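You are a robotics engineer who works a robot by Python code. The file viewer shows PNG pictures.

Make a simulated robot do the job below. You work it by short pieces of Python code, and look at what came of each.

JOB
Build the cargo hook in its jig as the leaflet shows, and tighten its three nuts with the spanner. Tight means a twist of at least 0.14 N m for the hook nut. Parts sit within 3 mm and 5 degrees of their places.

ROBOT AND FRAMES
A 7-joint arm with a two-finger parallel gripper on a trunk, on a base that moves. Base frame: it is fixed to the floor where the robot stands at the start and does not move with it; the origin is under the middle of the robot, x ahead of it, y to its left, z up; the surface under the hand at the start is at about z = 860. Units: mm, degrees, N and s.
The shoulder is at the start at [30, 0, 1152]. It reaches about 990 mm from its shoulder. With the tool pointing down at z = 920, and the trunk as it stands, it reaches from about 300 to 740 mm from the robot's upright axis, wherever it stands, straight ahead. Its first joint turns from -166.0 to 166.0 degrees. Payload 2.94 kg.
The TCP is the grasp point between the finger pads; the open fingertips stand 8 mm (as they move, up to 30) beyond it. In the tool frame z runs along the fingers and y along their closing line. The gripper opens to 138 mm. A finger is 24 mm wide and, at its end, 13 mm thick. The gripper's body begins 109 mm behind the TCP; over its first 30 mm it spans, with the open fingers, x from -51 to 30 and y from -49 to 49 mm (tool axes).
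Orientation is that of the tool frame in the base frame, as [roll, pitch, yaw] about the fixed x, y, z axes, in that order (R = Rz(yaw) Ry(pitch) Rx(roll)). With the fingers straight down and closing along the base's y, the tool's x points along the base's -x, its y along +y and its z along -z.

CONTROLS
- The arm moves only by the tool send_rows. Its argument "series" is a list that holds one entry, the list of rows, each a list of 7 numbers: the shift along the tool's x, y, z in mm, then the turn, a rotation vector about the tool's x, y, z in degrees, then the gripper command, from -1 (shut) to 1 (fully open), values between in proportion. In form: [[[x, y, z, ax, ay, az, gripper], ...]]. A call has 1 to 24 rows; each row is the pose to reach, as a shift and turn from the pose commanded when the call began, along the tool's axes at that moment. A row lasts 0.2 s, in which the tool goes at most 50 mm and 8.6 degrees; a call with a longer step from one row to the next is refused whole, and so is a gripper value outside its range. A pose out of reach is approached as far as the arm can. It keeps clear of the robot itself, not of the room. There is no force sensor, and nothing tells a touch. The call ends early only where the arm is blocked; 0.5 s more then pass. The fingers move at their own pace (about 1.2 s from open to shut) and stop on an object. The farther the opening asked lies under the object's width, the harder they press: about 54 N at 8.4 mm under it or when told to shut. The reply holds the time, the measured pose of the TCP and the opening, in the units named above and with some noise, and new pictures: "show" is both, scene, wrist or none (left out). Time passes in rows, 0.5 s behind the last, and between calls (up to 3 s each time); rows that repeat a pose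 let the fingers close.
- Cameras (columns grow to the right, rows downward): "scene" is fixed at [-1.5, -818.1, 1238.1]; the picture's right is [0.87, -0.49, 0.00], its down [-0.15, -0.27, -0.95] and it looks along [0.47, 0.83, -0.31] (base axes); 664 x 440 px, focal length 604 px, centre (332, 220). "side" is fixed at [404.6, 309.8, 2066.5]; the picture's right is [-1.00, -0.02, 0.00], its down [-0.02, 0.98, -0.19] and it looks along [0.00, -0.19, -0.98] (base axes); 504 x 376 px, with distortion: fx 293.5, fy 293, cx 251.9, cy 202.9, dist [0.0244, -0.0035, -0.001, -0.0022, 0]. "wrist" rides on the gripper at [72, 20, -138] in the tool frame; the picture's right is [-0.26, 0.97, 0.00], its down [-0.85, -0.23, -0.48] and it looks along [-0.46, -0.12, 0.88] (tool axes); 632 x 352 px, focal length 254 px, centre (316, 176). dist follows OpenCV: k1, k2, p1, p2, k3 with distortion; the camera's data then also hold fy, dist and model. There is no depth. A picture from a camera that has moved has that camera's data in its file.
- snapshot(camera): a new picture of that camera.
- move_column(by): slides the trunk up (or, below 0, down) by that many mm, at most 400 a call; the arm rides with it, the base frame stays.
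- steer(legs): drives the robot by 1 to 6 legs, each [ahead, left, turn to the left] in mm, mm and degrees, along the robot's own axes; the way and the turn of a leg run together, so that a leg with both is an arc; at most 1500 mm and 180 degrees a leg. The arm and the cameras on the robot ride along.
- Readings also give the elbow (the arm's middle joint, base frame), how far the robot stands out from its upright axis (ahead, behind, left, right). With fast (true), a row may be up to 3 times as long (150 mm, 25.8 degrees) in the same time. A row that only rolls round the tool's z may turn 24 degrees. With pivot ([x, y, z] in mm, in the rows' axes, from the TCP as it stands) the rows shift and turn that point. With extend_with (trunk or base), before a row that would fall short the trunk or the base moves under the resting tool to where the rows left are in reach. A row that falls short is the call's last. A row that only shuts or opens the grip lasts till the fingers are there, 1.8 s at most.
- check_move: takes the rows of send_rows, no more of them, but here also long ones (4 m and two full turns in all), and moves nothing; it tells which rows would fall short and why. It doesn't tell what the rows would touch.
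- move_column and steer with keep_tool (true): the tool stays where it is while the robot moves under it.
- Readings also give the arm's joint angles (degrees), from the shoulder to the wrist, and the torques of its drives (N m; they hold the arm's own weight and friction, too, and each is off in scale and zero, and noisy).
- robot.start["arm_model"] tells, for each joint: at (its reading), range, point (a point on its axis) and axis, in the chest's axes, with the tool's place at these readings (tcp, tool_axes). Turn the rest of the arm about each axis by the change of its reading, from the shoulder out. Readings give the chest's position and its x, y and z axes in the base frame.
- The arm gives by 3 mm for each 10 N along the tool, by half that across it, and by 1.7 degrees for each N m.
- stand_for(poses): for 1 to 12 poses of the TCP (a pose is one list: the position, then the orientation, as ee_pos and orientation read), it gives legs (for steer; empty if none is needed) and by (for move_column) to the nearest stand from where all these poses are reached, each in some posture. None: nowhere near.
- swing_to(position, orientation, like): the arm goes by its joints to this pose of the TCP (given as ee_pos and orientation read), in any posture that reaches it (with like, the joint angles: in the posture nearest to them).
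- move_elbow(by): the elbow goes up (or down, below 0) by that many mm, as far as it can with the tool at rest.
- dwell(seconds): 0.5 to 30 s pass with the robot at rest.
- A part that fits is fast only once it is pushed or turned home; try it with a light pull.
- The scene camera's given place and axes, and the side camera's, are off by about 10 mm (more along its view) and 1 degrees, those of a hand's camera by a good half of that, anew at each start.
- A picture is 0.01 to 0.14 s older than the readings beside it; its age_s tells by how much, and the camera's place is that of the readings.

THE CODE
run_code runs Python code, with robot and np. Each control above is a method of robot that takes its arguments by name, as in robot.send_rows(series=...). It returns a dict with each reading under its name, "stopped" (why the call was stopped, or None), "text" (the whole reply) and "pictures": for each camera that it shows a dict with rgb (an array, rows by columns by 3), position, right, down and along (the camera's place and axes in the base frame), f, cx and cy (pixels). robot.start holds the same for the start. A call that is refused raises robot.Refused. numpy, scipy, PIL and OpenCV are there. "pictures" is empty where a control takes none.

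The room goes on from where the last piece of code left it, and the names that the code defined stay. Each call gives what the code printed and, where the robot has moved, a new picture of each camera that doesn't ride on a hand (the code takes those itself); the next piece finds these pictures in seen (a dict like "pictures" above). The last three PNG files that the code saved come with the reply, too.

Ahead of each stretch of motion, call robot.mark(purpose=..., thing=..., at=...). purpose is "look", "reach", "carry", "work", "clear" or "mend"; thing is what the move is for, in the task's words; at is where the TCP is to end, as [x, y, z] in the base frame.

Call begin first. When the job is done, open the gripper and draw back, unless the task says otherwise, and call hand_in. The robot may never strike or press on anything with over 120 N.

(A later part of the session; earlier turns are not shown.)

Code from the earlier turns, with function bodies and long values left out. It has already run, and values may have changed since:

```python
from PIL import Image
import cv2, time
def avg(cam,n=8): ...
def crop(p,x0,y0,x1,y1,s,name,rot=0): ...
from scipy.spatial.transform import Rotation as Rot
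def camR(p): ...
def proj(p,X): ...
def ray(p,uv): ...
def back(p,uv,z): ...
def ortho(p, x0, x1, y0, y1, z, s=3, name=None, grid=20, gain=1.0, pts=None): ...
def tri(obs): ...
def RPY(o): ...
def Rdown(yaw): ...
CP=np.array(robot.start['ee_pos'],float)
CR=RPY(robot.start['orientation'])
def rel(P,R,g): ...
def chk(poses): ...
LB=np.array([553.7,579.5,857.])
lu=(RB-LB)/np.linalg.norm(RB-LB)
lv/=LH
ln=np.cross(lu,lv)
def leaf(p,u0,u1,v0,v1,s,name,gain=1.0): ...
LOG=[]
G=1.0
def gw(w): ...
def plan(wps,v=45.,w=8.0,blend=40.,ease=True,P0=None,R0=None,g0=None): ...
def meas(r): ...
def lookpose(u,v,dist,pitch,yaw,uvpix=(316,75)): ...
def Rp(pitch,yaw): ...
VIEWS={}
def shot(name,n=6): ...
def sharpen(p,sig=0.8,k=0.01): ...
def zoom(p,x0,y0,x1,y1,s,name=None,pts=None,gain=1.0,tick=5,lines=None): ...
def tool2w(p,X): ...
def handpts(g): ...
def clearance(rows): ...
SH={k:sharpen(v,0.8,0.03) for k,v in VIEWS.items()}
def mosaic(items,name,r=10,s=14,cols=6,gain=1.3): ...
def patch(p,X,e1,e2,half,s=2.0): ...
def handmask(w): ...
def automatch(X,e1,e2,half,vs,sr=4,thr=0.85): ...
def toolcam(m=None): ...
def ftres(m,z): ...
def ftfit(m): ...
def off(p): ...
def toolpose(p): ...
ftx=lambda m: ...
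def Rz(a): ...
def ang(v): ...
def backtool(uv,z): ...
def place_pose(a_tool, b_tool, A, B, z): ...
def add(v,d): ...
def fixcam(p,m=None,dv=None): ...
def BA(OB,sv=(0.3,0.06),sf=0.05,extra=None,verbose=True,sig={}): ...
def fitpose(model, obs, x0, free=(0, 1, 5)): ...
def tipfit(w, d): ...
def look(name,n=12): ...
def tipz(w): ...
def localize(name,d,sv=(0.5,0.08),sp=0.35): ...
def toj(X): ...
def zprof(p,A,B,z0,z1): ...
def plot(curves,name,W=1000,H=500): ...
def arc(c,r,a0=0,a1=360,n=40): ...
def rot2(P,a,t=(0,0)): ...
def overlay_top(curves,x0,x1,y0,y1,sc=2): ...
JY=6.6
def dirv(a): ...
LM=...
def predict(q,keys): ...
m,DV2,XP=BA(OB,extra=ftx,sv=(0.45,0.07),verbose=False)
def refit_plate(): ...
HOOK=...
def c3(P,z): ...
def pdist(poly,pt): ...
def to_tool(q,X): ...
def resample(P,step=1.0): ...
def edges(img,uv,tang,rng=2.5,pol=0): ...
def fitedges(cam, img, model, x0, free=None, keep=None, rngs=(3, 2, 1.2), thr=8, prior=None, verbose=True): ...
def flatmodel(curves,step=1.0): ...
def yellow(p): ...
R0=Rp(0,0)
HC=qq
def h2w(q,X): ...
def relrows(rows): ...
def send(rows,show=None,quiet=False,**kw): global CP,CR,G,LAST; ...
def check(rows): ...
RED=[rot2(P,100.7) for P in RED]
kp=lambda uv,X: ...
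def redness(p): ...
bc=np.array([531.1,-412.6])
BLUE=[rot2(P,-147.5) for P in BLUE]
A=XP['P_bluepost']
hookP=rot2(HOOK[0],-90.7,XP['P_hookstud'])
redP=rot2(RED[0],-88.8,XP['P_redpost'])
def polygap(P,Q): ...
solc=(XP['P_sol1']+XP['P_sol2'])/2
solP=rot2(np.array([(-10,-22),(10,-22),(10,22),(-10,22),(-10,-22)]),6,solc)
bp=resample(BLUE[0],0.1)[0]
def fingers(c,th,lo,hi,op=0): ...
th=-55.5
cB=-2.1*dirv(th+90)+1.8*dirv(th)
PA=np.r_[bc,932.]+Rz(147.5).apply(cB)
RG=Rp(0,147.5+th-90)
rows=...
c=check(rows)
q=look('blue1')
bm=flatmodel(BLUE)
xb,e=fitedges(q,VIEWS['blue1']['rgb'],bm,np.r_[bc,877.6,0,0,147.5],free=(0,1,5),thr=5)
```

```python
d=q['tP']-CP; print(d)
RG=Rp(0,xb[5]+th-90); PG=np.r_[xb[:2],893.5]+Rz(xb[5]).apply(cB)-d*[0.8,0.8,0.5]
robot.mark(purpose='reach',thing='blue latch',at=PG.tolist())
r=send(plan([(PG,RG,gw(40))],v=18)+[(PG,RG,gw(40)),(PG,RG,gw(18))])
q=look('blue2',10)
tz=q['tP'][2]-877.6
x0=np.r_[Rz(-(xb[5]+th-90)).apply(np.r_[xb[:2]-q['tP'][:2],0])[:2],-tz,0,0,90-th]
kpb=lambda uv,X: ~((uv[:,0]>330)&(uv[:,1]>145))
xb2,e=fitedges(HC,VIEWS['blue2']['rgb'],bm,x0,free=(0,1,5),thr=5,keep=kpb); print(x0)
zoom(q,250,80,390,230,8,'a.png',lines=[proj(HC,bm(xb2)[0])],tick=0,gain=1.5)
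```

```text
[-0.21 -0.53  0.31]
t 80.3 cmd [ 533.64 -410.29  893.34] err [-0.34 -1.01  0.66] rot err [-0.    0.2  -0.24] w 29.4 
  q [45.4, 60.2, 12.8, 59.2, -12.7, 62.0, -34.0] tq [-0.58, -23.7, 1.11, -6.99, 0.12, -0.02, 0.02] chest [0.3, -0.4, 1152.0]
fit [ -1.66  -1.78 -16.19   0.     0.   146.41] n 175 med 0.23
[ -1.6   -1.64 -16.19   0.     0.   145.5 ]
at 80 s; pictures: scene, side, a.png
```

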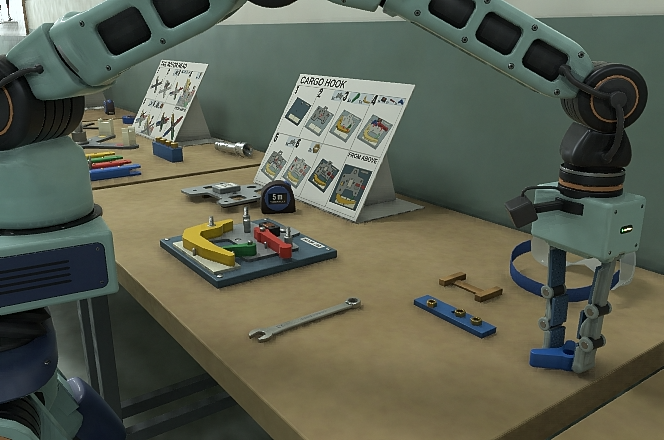

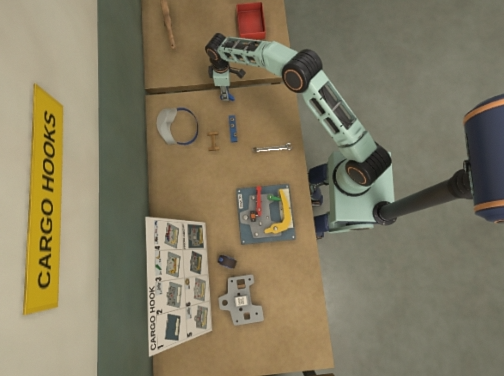

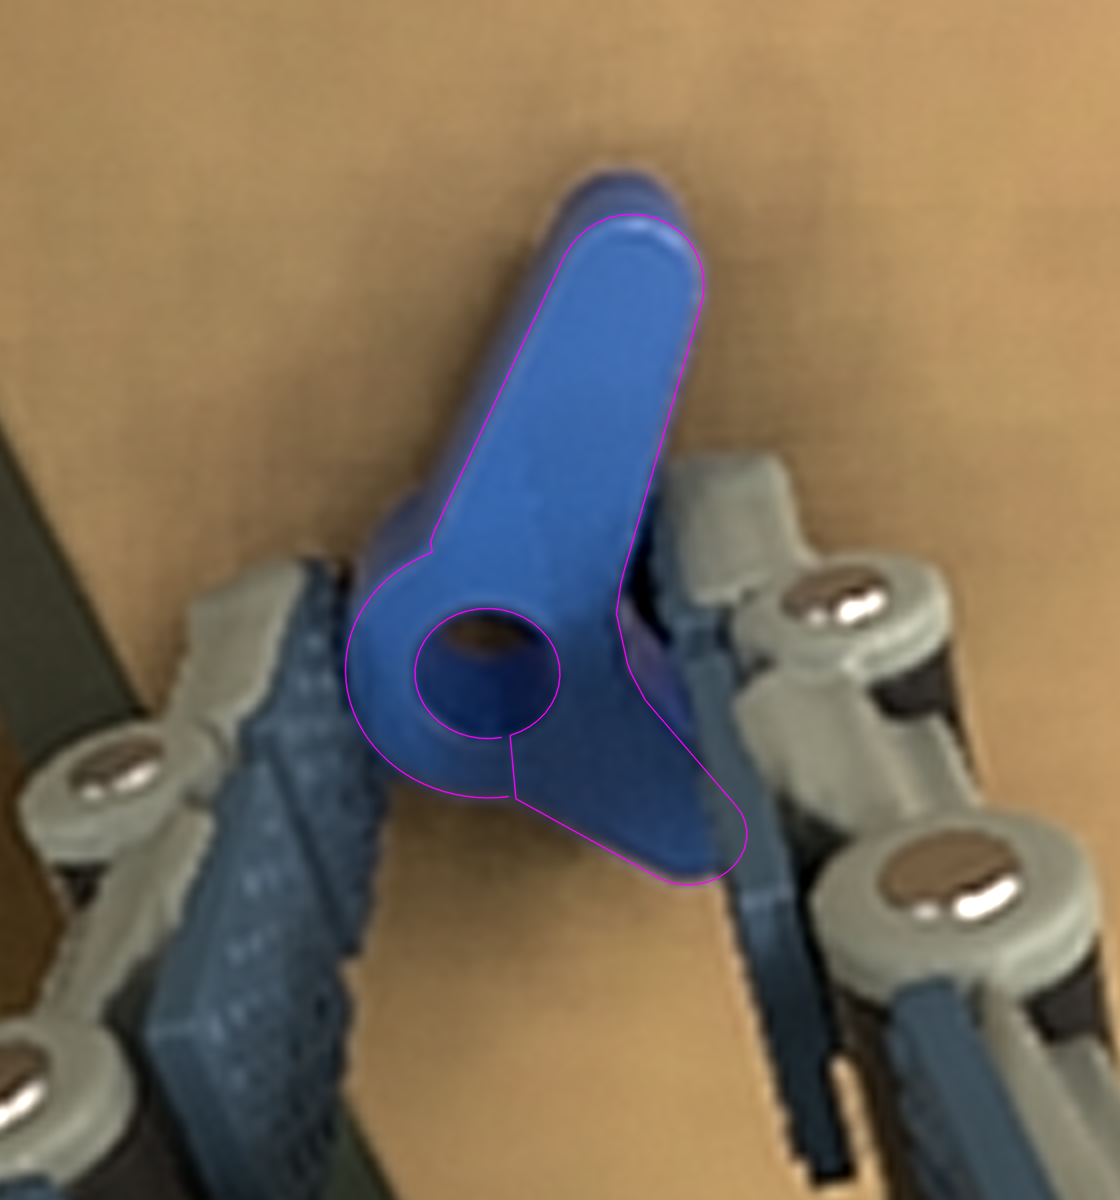

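```python
A=XP['P_bluepost']
a_t=R0.inv().apply(xb2[:3]); b_t=R0.inv().apply(xb2[:3]+dirv(xb2[5]))
PH,RH,yw=place_pose(a_t,b_t,A,A+dirv(JY-113.2),940.); print(PH,yw)
rows=plan([(CP+[-3,8,45],Rz(5)*CR,G),((450,-130,962),Rp(0,55),G),(PH+[3,-14,24],Rz(-3)*RH,G),(PH,RH,G)],v=45,w=8.5,blend=25)
c=check(rows); print(len(rows),c); assert c.startswith('every')
robot.mark(purpose='carry',thing='blue latch',at=[PH[0],PH[1],912])
r=send(rows)
q=look('blue3')
xb3,e=fitedges(HC,VIEWS['blue3']['rgb'],bm,xb2,free=(0,1,5),thr=5,keep=kpb)
zoom(q,100,0,560,320,4,'a.png',pts=proj(q,[XP[k] for k in LM]),tick=20,gain=1.2)
d3=predict(q,['smallpin','P_smallhole','bigpin','P_hookstud','P_redpost','P_greenpost','jcFL','scFL','jcNL','scNL','padpin1','padpin2','P_studR','P_g1','P_g2'])
mosaic([(SH['blue3'],uv,k) for k,uv in d3.items()],'b.png',r=11,s=15,cols=5,gain=1.2)
```

```text
[369.63 169.48 940.  ] 106.98912950871829
16 every row is in reach
t 84.0 cmd [369.63 169.48 940.  ] err [-2.03 -1.58  1.5 ] rot err [ 0.29  0.09 -0.09] w 29.4 
  q [13.3, 25.6, 45.5, 126.1, -29.0, 38.9, -54.3] tq [-0.01, -12.14, 2.24, -5.57, 0.12, 0.15, 0.01] chest [0.1, -0.3, 1152.0]
fit [ -1.54  -1.57 -16.19   0.     0.   145.7 ] n 174 med 0.19
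Traceback (most recent call last):
  File "code68", line 12, in <module>
    d3=predict(q,['smallpin','P_smallhole','bigpin','P_hookstud','P_redpost','P_greenpost','jcFL','scFL','jcNL','scNL','padpin1','padpin2','P_studR','P_g1','P_g2'])
  File "code42", line 2, in predict
    def predict(q,keys): return {k:tuple(proj(q,XP[k])[0].round(1)) for k in keys}
                                                ~~^^^
KeyError: 'jcNL'
at 84 s; pictures: scene, side, a.png
```

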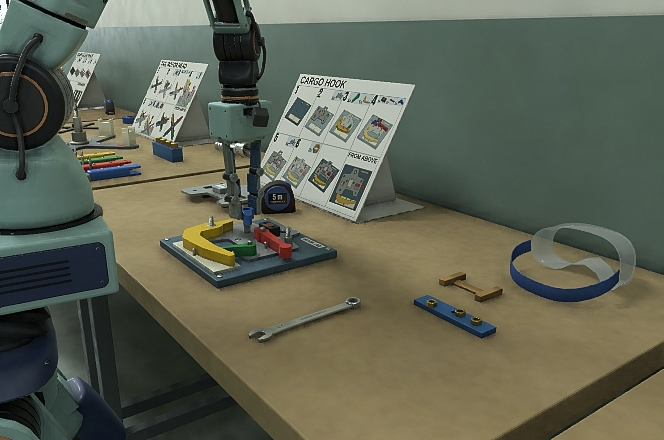

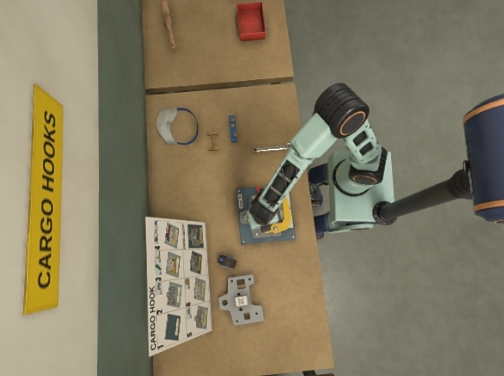

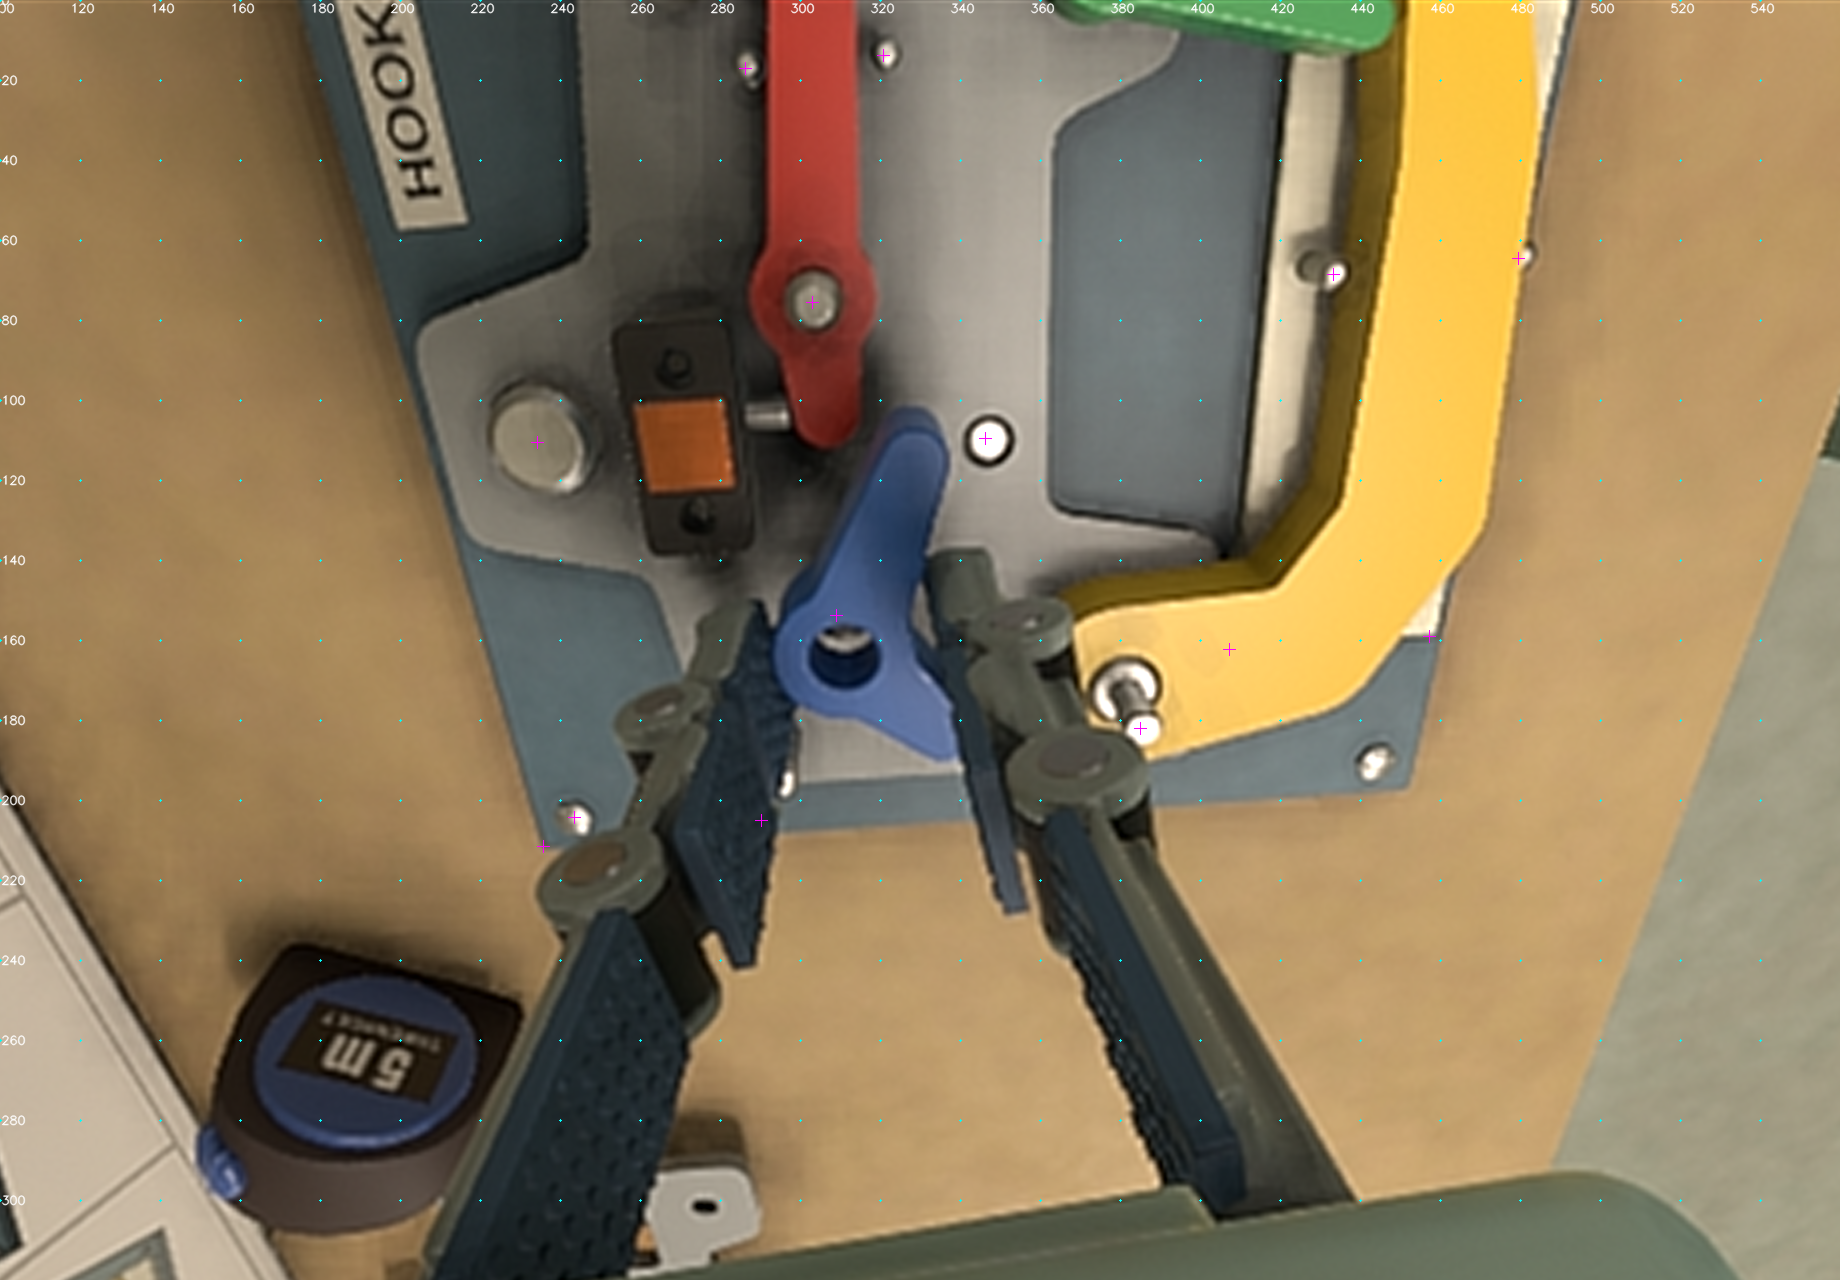

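```python
keys=['smallpin','P_redpost','bigpin','P_hookstud','scFL','jcFL','scNL','padpin1','P_g2','P_studL','P_studR','P_greenpost','P_bluepost','keeppin','padpin2','scFR','scNR','jcFR','jcNR']
pr=predict(q,keys); print(pr)
zoom(q,0,0,632,352,2,'a.png',pts=list(pr.values()),tick=0)
mosaic([(q,v,k) for k,v in pr.items() if 10<v[0]<620 and 10<v[1]<340],'b.png',r=12,s=11,cols=5)
```

```text
{'smallpin': (np.float64(346.2), np.float64(109.4)), 'P_redpost': (np.float64(303.0), np.float64(75.6)), 'bigpin': (np.float64(234.2), np.float64(110.4)), 'P_hookstud': (np.float64(385.0), np.float64(182.0)), 'scFL': (np.float64(243.5), np.float64(204.1)), 'jcFL': (np.float64(235.7), np.float64(211.6)), 'scNL': (np.float64(444.0), np.float64(190.4)), 'padpin1': (np.float64(433.4), np.float64(68.5)), 'P_g2': (np.float64(320.8), np.float64(13.9)), 'P_studL': (np.float64(290.2), np.float64(204.9)), 'P_studR': (np.float64(257.3), np.float64(-20.1)), 'P_greenpost': (np.float64(380.4), np.float64(-18.0)), 'P_bluepost': (np.float64(309.1), np.float64(153.7)), 'keeppin': (np.float64(427.1), np.float64(-17.3)), 'padpin2': (np.float64(479.5), np.float64(64.4)), 'scFR': (np.float64(168.9), np.float64(-77.0)), 'scNR': (np.float64(503.7), np.float64(-112.8)), 'jcFR': (np.float64(146.9), np.float64(-97.2)), 'jcNR': (np.float64(524.0), np.float64(-138.8))}
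at 84 s; pictures: a.png, b.png
```

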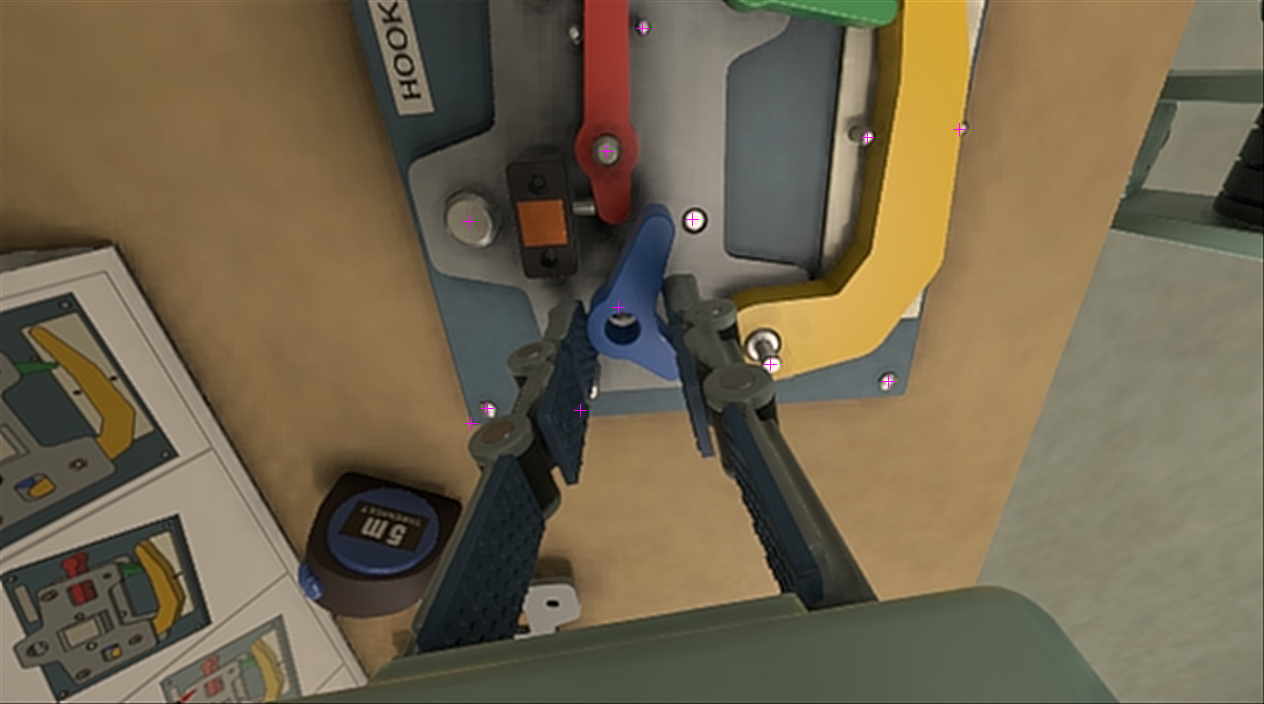

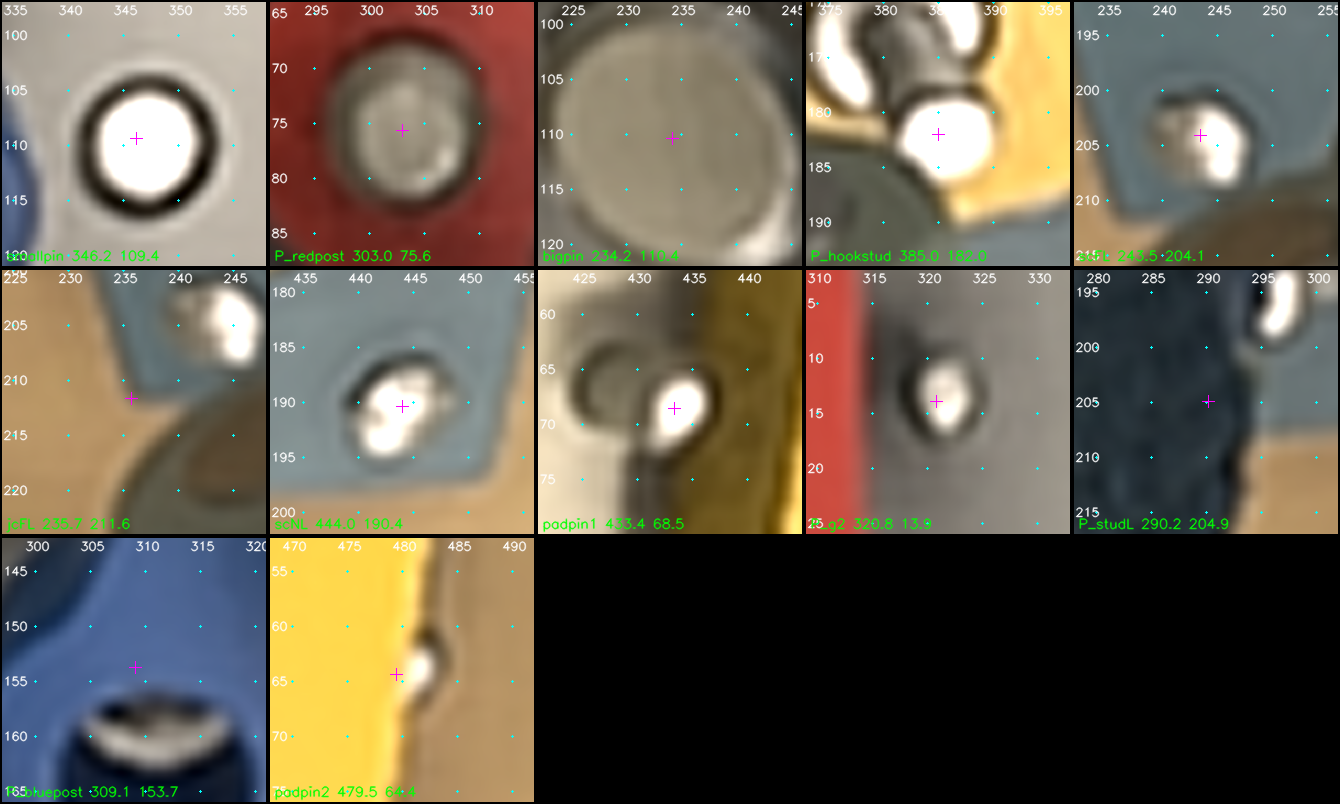

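```python
d={'smallpin':(347.1,109.8),'P_redpost':(303.3,75.6),'bigpin':(234.0,110.7),'P_hookstud':(385.7,182.3),'scFL':(243.5,204.4),'jcFL':(236,212),'scNL':(443.7,190.6),'padpin1':(433.7,68.4),'P_g2':(321.3,13.4)}
q=localize('blue3',d)
R0=Rp(0,0)
a_t=R0.inv().apply(xb3[:3]); b_t=R0.inv().apply(np.r_[dirv(xb3[5])[:2],0])
Rt=Rot.from_matrix(q['tR'])
hole=q['tP']+Rt.apply(a_t); print('hole',hole,'A',A,'diff',hole-A,'arm angle',ang(Rt.apply(b_t)),'want',JY-113.2)
print([ (l['CP'],l['r']['ee_pos']) for l in LOG[-6:]])
```

```text
dv [ 0.24  0.04 -0.42 -0.    0.04  0.01] res {'smallpin': [-0.6, -0.3], 'P_redpost': [0.0, 0.0], 'bigpin': [0.3, -0.2], 'P_hookstud': [-0.3, -0.0], 'scFL': [0.1, -0.0], 'jcFL': [-0.2, -0.2], 'scNL': [0.6, -0.1], 'padpin1': [0.2, 0.1], 'P_g2': [-0.1, 0.4]} 
 tool-cmd [-1.33 -0.89  0.22] [ 0.19  0.07 -0.06]
hole [370.23 167.63 924.02] A [371.82 168.42 904.09] diff [-1.58 -0.79 19.94] arm angle -107.37665699151258 want -106.60000000000001
[(array([378.02,  83.17, 945.7 ]), [377.5, 83.7, 946.4]), (array([378.29,  82.91, 918.  ]), [378.1, 82.8, 919.5]), (array([378.29,  82.91, 918.  ]), [378.2, 82.8, 919.4]), (array([ 533.14, -410.73,  932.  ]), [532.1, -411.9, 932.9]), (array([ 533.64, -410.29,  893.34]), [533.3, -411.3, 894.0]), (array([369.63, 169.48, 940.  ]), [367.6, 167.9, 941.5])]
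at 84 s; pictures: none, as the robot has not moved
```

```python
robot.mark(purpose='carry',thing='blue latch',at=[371,170,912])
RH=Rp(0,106.99+0.7)
P1=np.array([CP[0]+1.58,CP[1]+0.79,938.5])
send([(P1,RH,G)])
q=look('blue4')
pr=predict(q,list(d)); print(pr)
mosaic([(q,v,k) for k,v in pr.items()],'b.png',r=12,s=11,cols=5)
print(q['tP']+Rot.from_matrix(q['tR']).apply(a_t)-A)
```

```text
t 84.7 cmd [371.21 170.27 938.5 ] err [-1.51 -1.17  2.  ] rot err [ 0.13  0.25 -0.19] w 29.4 
  q [13.8, 26.6, 46.4, 125.6, -30.2, 39.4, -53.9] tq [-0.74, -11.56, 2.06, -4.94, -0.03, -0.01, 0.07] chest [0.0, 0.3, 1152.1]
{'smallpin': (np.float64(349.7), np.float64(109.2)), 'P_redpost': (np.float64(307.5), np.float64(74.5)), 'bigpin': (np.float64(236.9), np.float64(109.0)), 'P_hookstud': (np.float64(388.2), np.float64(182.6)), 'scFL': (np.float64(244.5), np.float64(203.7)), 'jcFL': (np.float64(236.5), np.float64(211.2)), 'scNL': (np.float64(446.1), np.float64(191.5)), 'padpin1': (np.float64(438.1), np.float64(69.0)), 'P_g2': (np.float64(326.1), np.float64(12.5))}
[ 0.6   0.11 19.15]
at 85 s; pictures: scene, side, b.png
```

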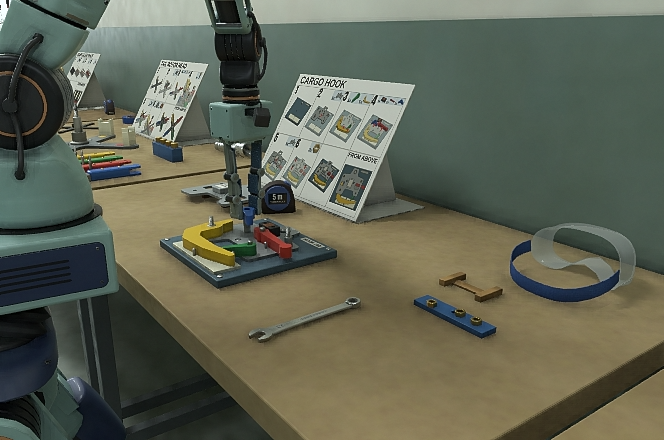

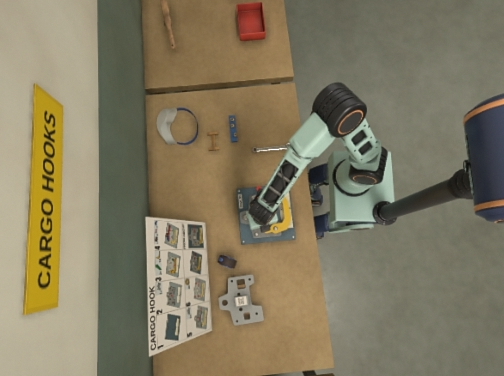

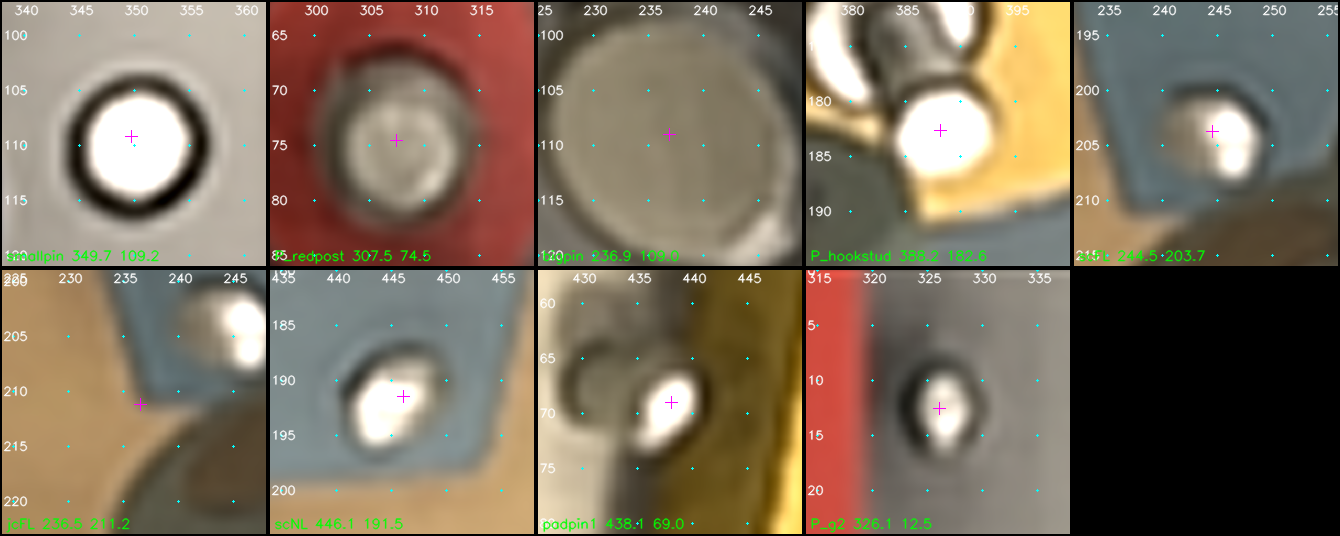

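```python
d={'smallpin':(350.4,109.9),'P_redpost':(307.6,75.3),'bigpin':(236.6,109.5),'P_hookstud':(388.4,182.9),'scFL':(244.7,203.9),'jcFL':(236.7,211.6),'scNL':(445.4,191.8),'padpin1':(438.1,69.2),'P_g2':(326.3,12.8)}
q=localize('blue4',d)
Rt=Rot.from_matrix(q['tR']); e=q['tP']+Rt.apply(a_t)-A; print(e,ang(Rt.apply(b_t)))
if np.hypot(*e[:2])<0.9:
    P1=CP.copy(); P1[:2]-=0.6*e[:2]
    send([(np.r_[P1[:2],z],RH,G) for z in (936.5,934.5,932.5,930,926,922)])
    q=look('blue5'); zoom(q,200,40,440,260,5,'a.png',tick=0)
```

```text
dv [ 0.12 -0.31 -0.11  0.01  0.03  0.  ] res {'smallpin': [-0.6, -0.3], 'P_redpost': [-0.0, -0.3], 'bigpin': [0.4, -0.1], 'P_hookstud': [-0.1, 0.1], 'scFL': [-0.1, 0.1], 'jcFL': [-0.1, -0.1], 'scNL': [0.7, -0.0], 'padpin1': [0.1, 0.2], 'P_g2': [-0.0, 0.2]} 
 tool-cmd [-0.59 -1.08  0.82] [ 0.13  0.18 -0.13]
[ 0.71 -0.19 19.04] -106.74594254777601
t 86.2 cmd [370.78 170.39 922.  ] err [-1.28 -1.29  1.5 ] rot err [ 0.23  0.28 -0.19] w 29.4 
  q [11.7, 28.5, 43.9, 126.2, -32.7, 37.2, -51.8] tq [0.89, -12.74, 1.81, -6.25, -0.36, -0.04, -0.01] chest [-0.4, 0.6, 1152.1]
at 86 s; pictures: scene, side, a.png
```

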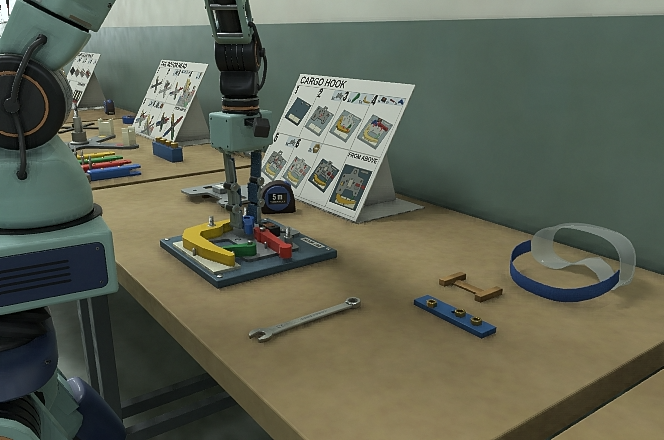

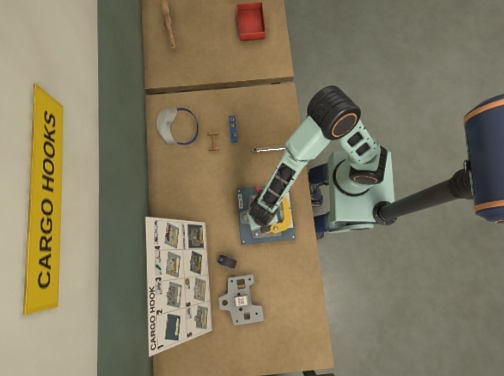

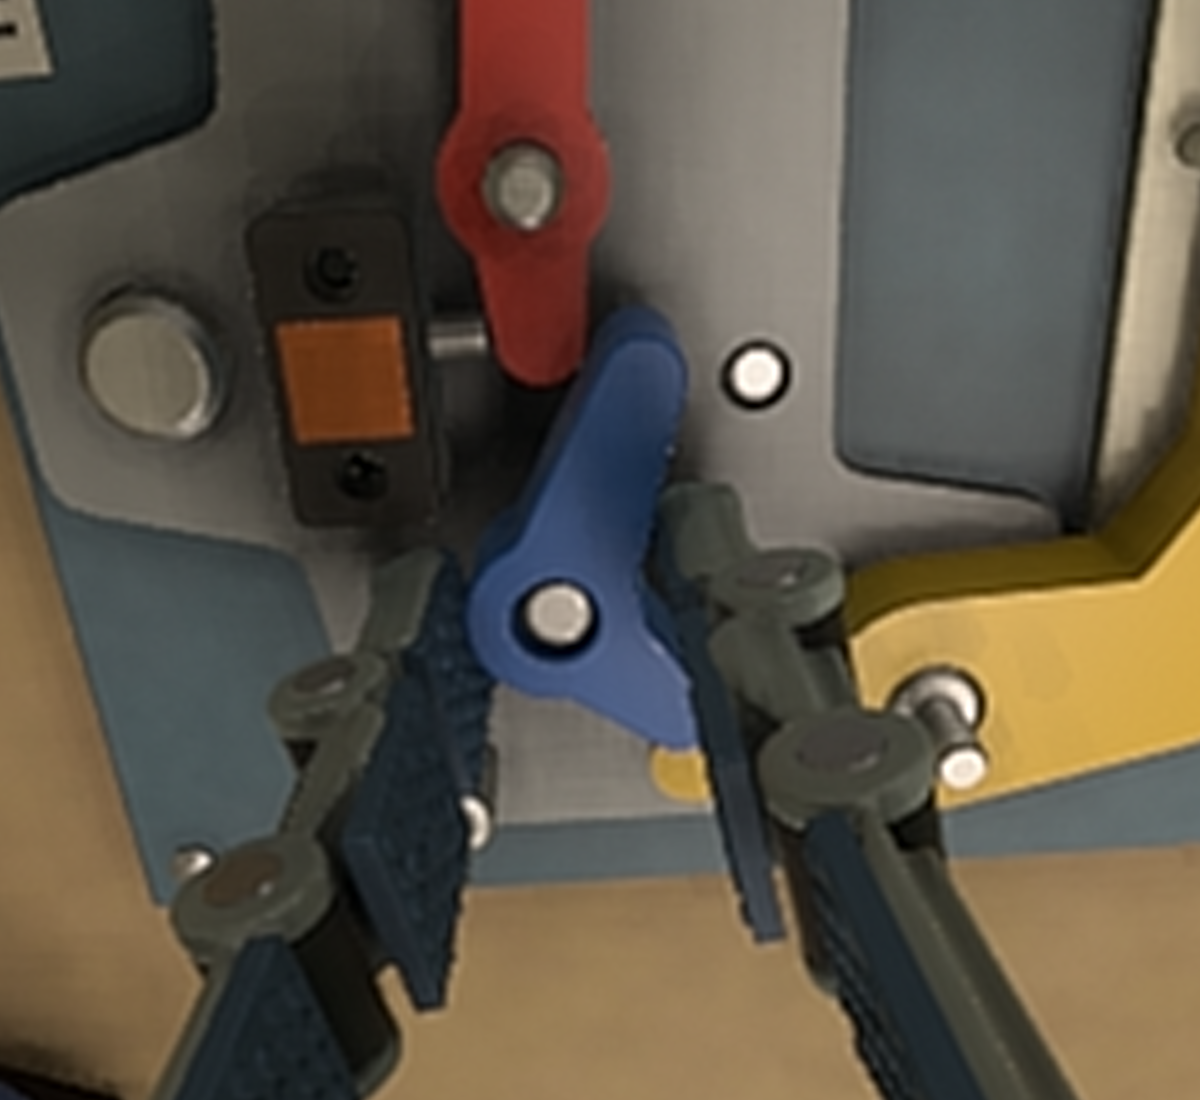

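```python
P1=CP.copy()
send([(np.r_[P1[:2],z],RH,G) for z in (918.5,915.5,913,911.5)])
q=look('blue6'); zoom(q,200,40,440,260,5,'a.png',tick=0)
```

```text
t 87.2 cmd [370.78 170.39 911.5 ] err [-0.58 -0.69  2.8 ] rot err [ 0.    0.32 -0.19] w 29.4 
  q [10.2, 29.8, 42.5, 126.1, -34.3, 36.3, -50.4] tq [-0.19, -12.2, 1.52, -6.26, -0.51, -0.61, 0.06] chest [-1.2, -0.6, 1152.6]
at 87 s; pictures: scene, side, a.png
```

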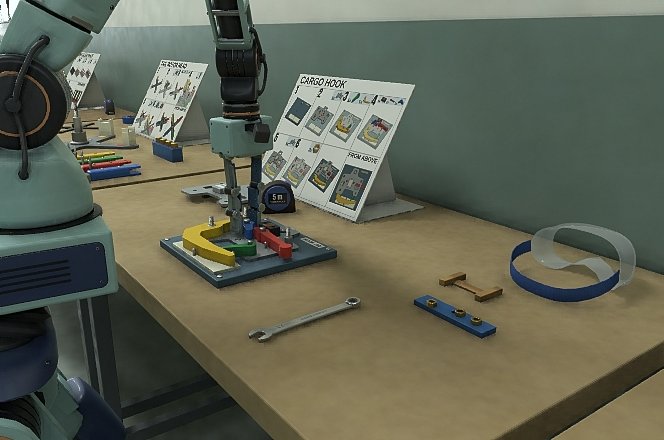

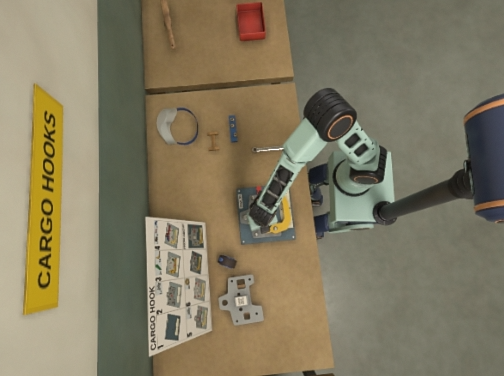

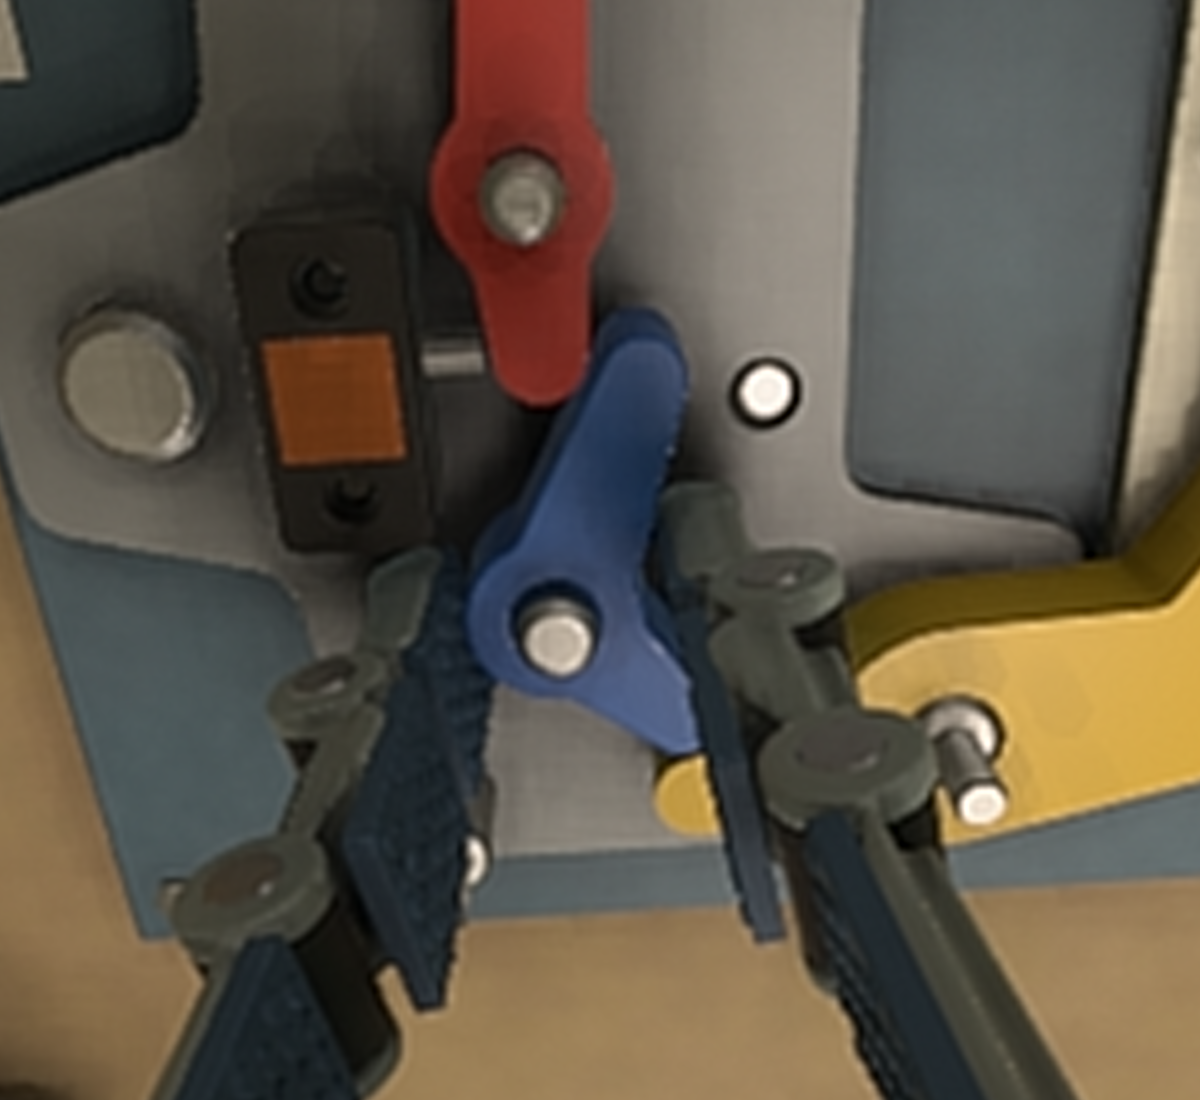

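```python
ps=fixcam(sharpen(avg('side',16),0.8,0.03)); 
ortho(ps,330,570,340,600,877,4,'a.png',grid=20)
pc=fixcam(sharpen(avg('scene',12),0.8,0.03))
zoom(pc,170,150,320,230,8,'b.png',tick=0)
```

```text
at 87 s; pictures: a.png, b.png
```

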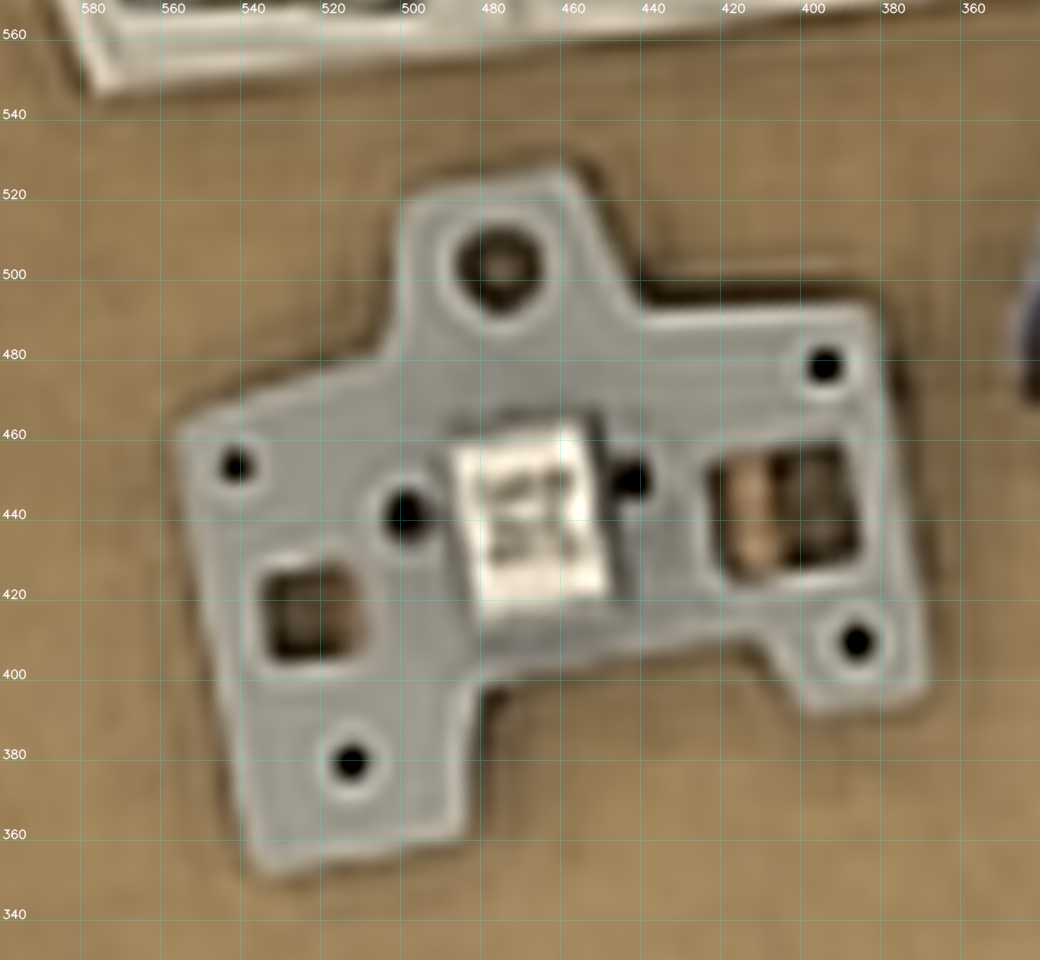

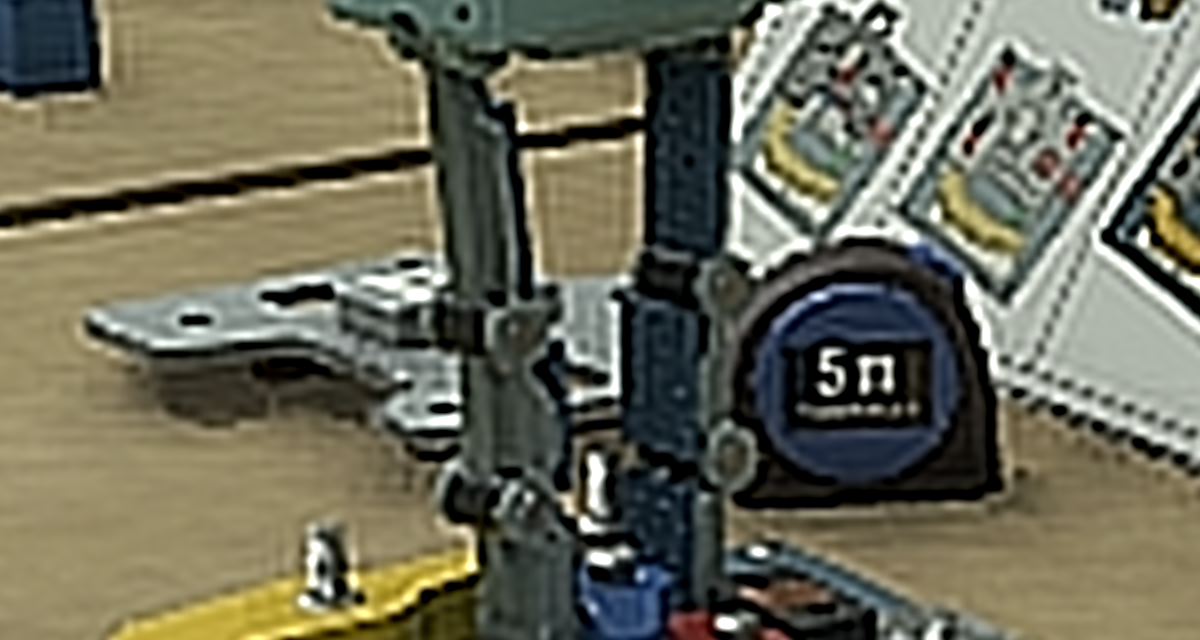

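```python
robot.mark(purpose='clear',thing='blue latch',at=[371,172,958])
P1=CP.copy()
send([(P1,RH,gw(35))]+plan([(np.r_[P1[:2],958],RH,gw(37))],v=20,g0=gw(35)))
q=look('asm1'); zoom(q,120,0,520,240,3,'a.png',tick=0)
ortho(q,250,470,30,240,896.5,5,'b.png',grid=0)
```

```text
t 89.3 cmd [370.78 170.39 958.  ] err [-0.08 -1.59  0.3 ] rot err [-0.03  0.1   0.01] w 36.8 
  q [15.5, 24.1, 48.4, 125.0, -27.2, 41.9, -56.4] tq [-0.49, -11.35, 1.96, -4.97, 0.01, -0.03, 0.04] chest [-0.7, -0.5, 1152.6]
at 89 s; pictures: scene, side, a.png, b.png
```

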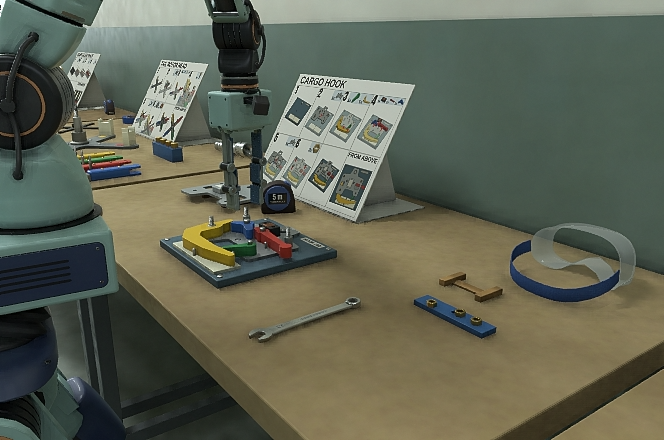

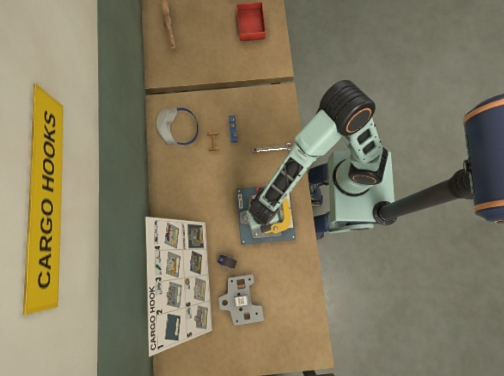

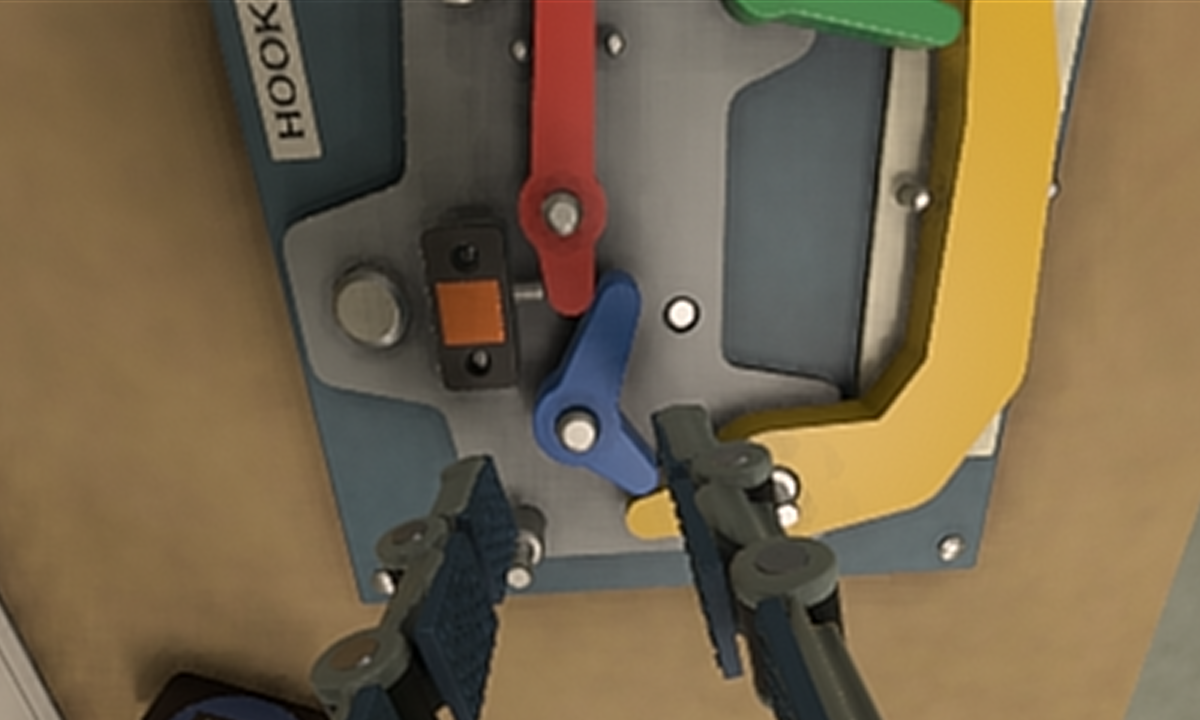

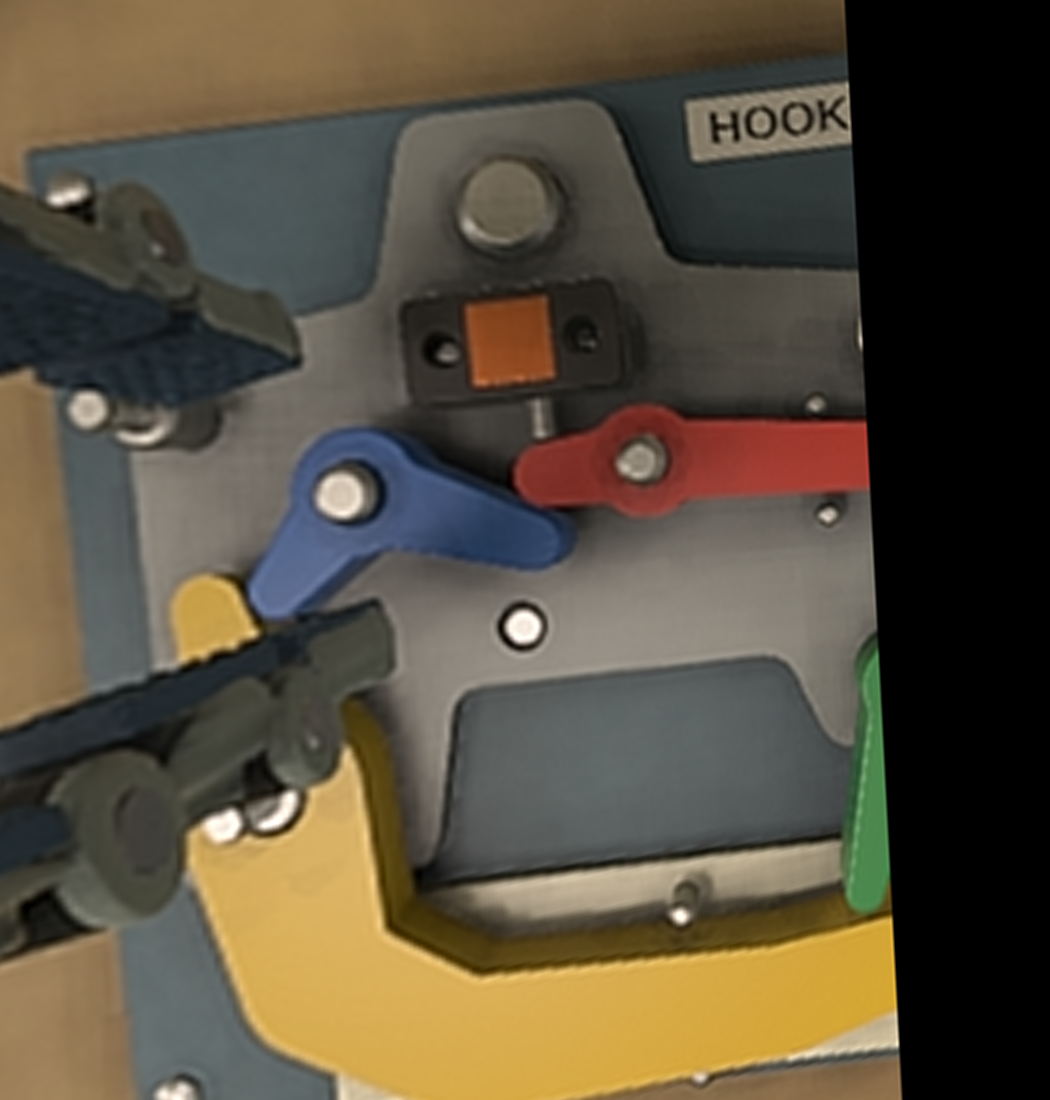

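```python
print(LB,lu,lv,ln)
def leaf(p,u0,u1,v0,v1,s,name):
    U,V=np.meshgrid(u0+(np.arange(int((u1-u0)*s))+.5)/s, v1-(np.arange(int((v1-v0)*s))+.5)/s)
    X=LB+U.reshape(-1,1)*lu+V.reshape(-1,1)*lv
    uv=proj(p,X).astype(np.float32)
    im=cv2.remap(p['rgb'].astype(np.float32),uv[:,0].reshape(U.shape),uv[:,1].reshape(U.shape),cv2.INTER_CUBIC)
    im=np.clip(im*1.2,0,255).astype(np.uint8)[:,::-1]
    Image.fromarray(im).save(name)
leaf(fixcam(SH['leaf1']),0,422,0,303,3.2,'a.png')
```

```text
[553.7 579.5 857. ] [ 0.12 -0.99  0.  ] [0.49 0.06 0.87] [-0.86 -0.1   0.49]
at 89 s; pictures: a.png
```

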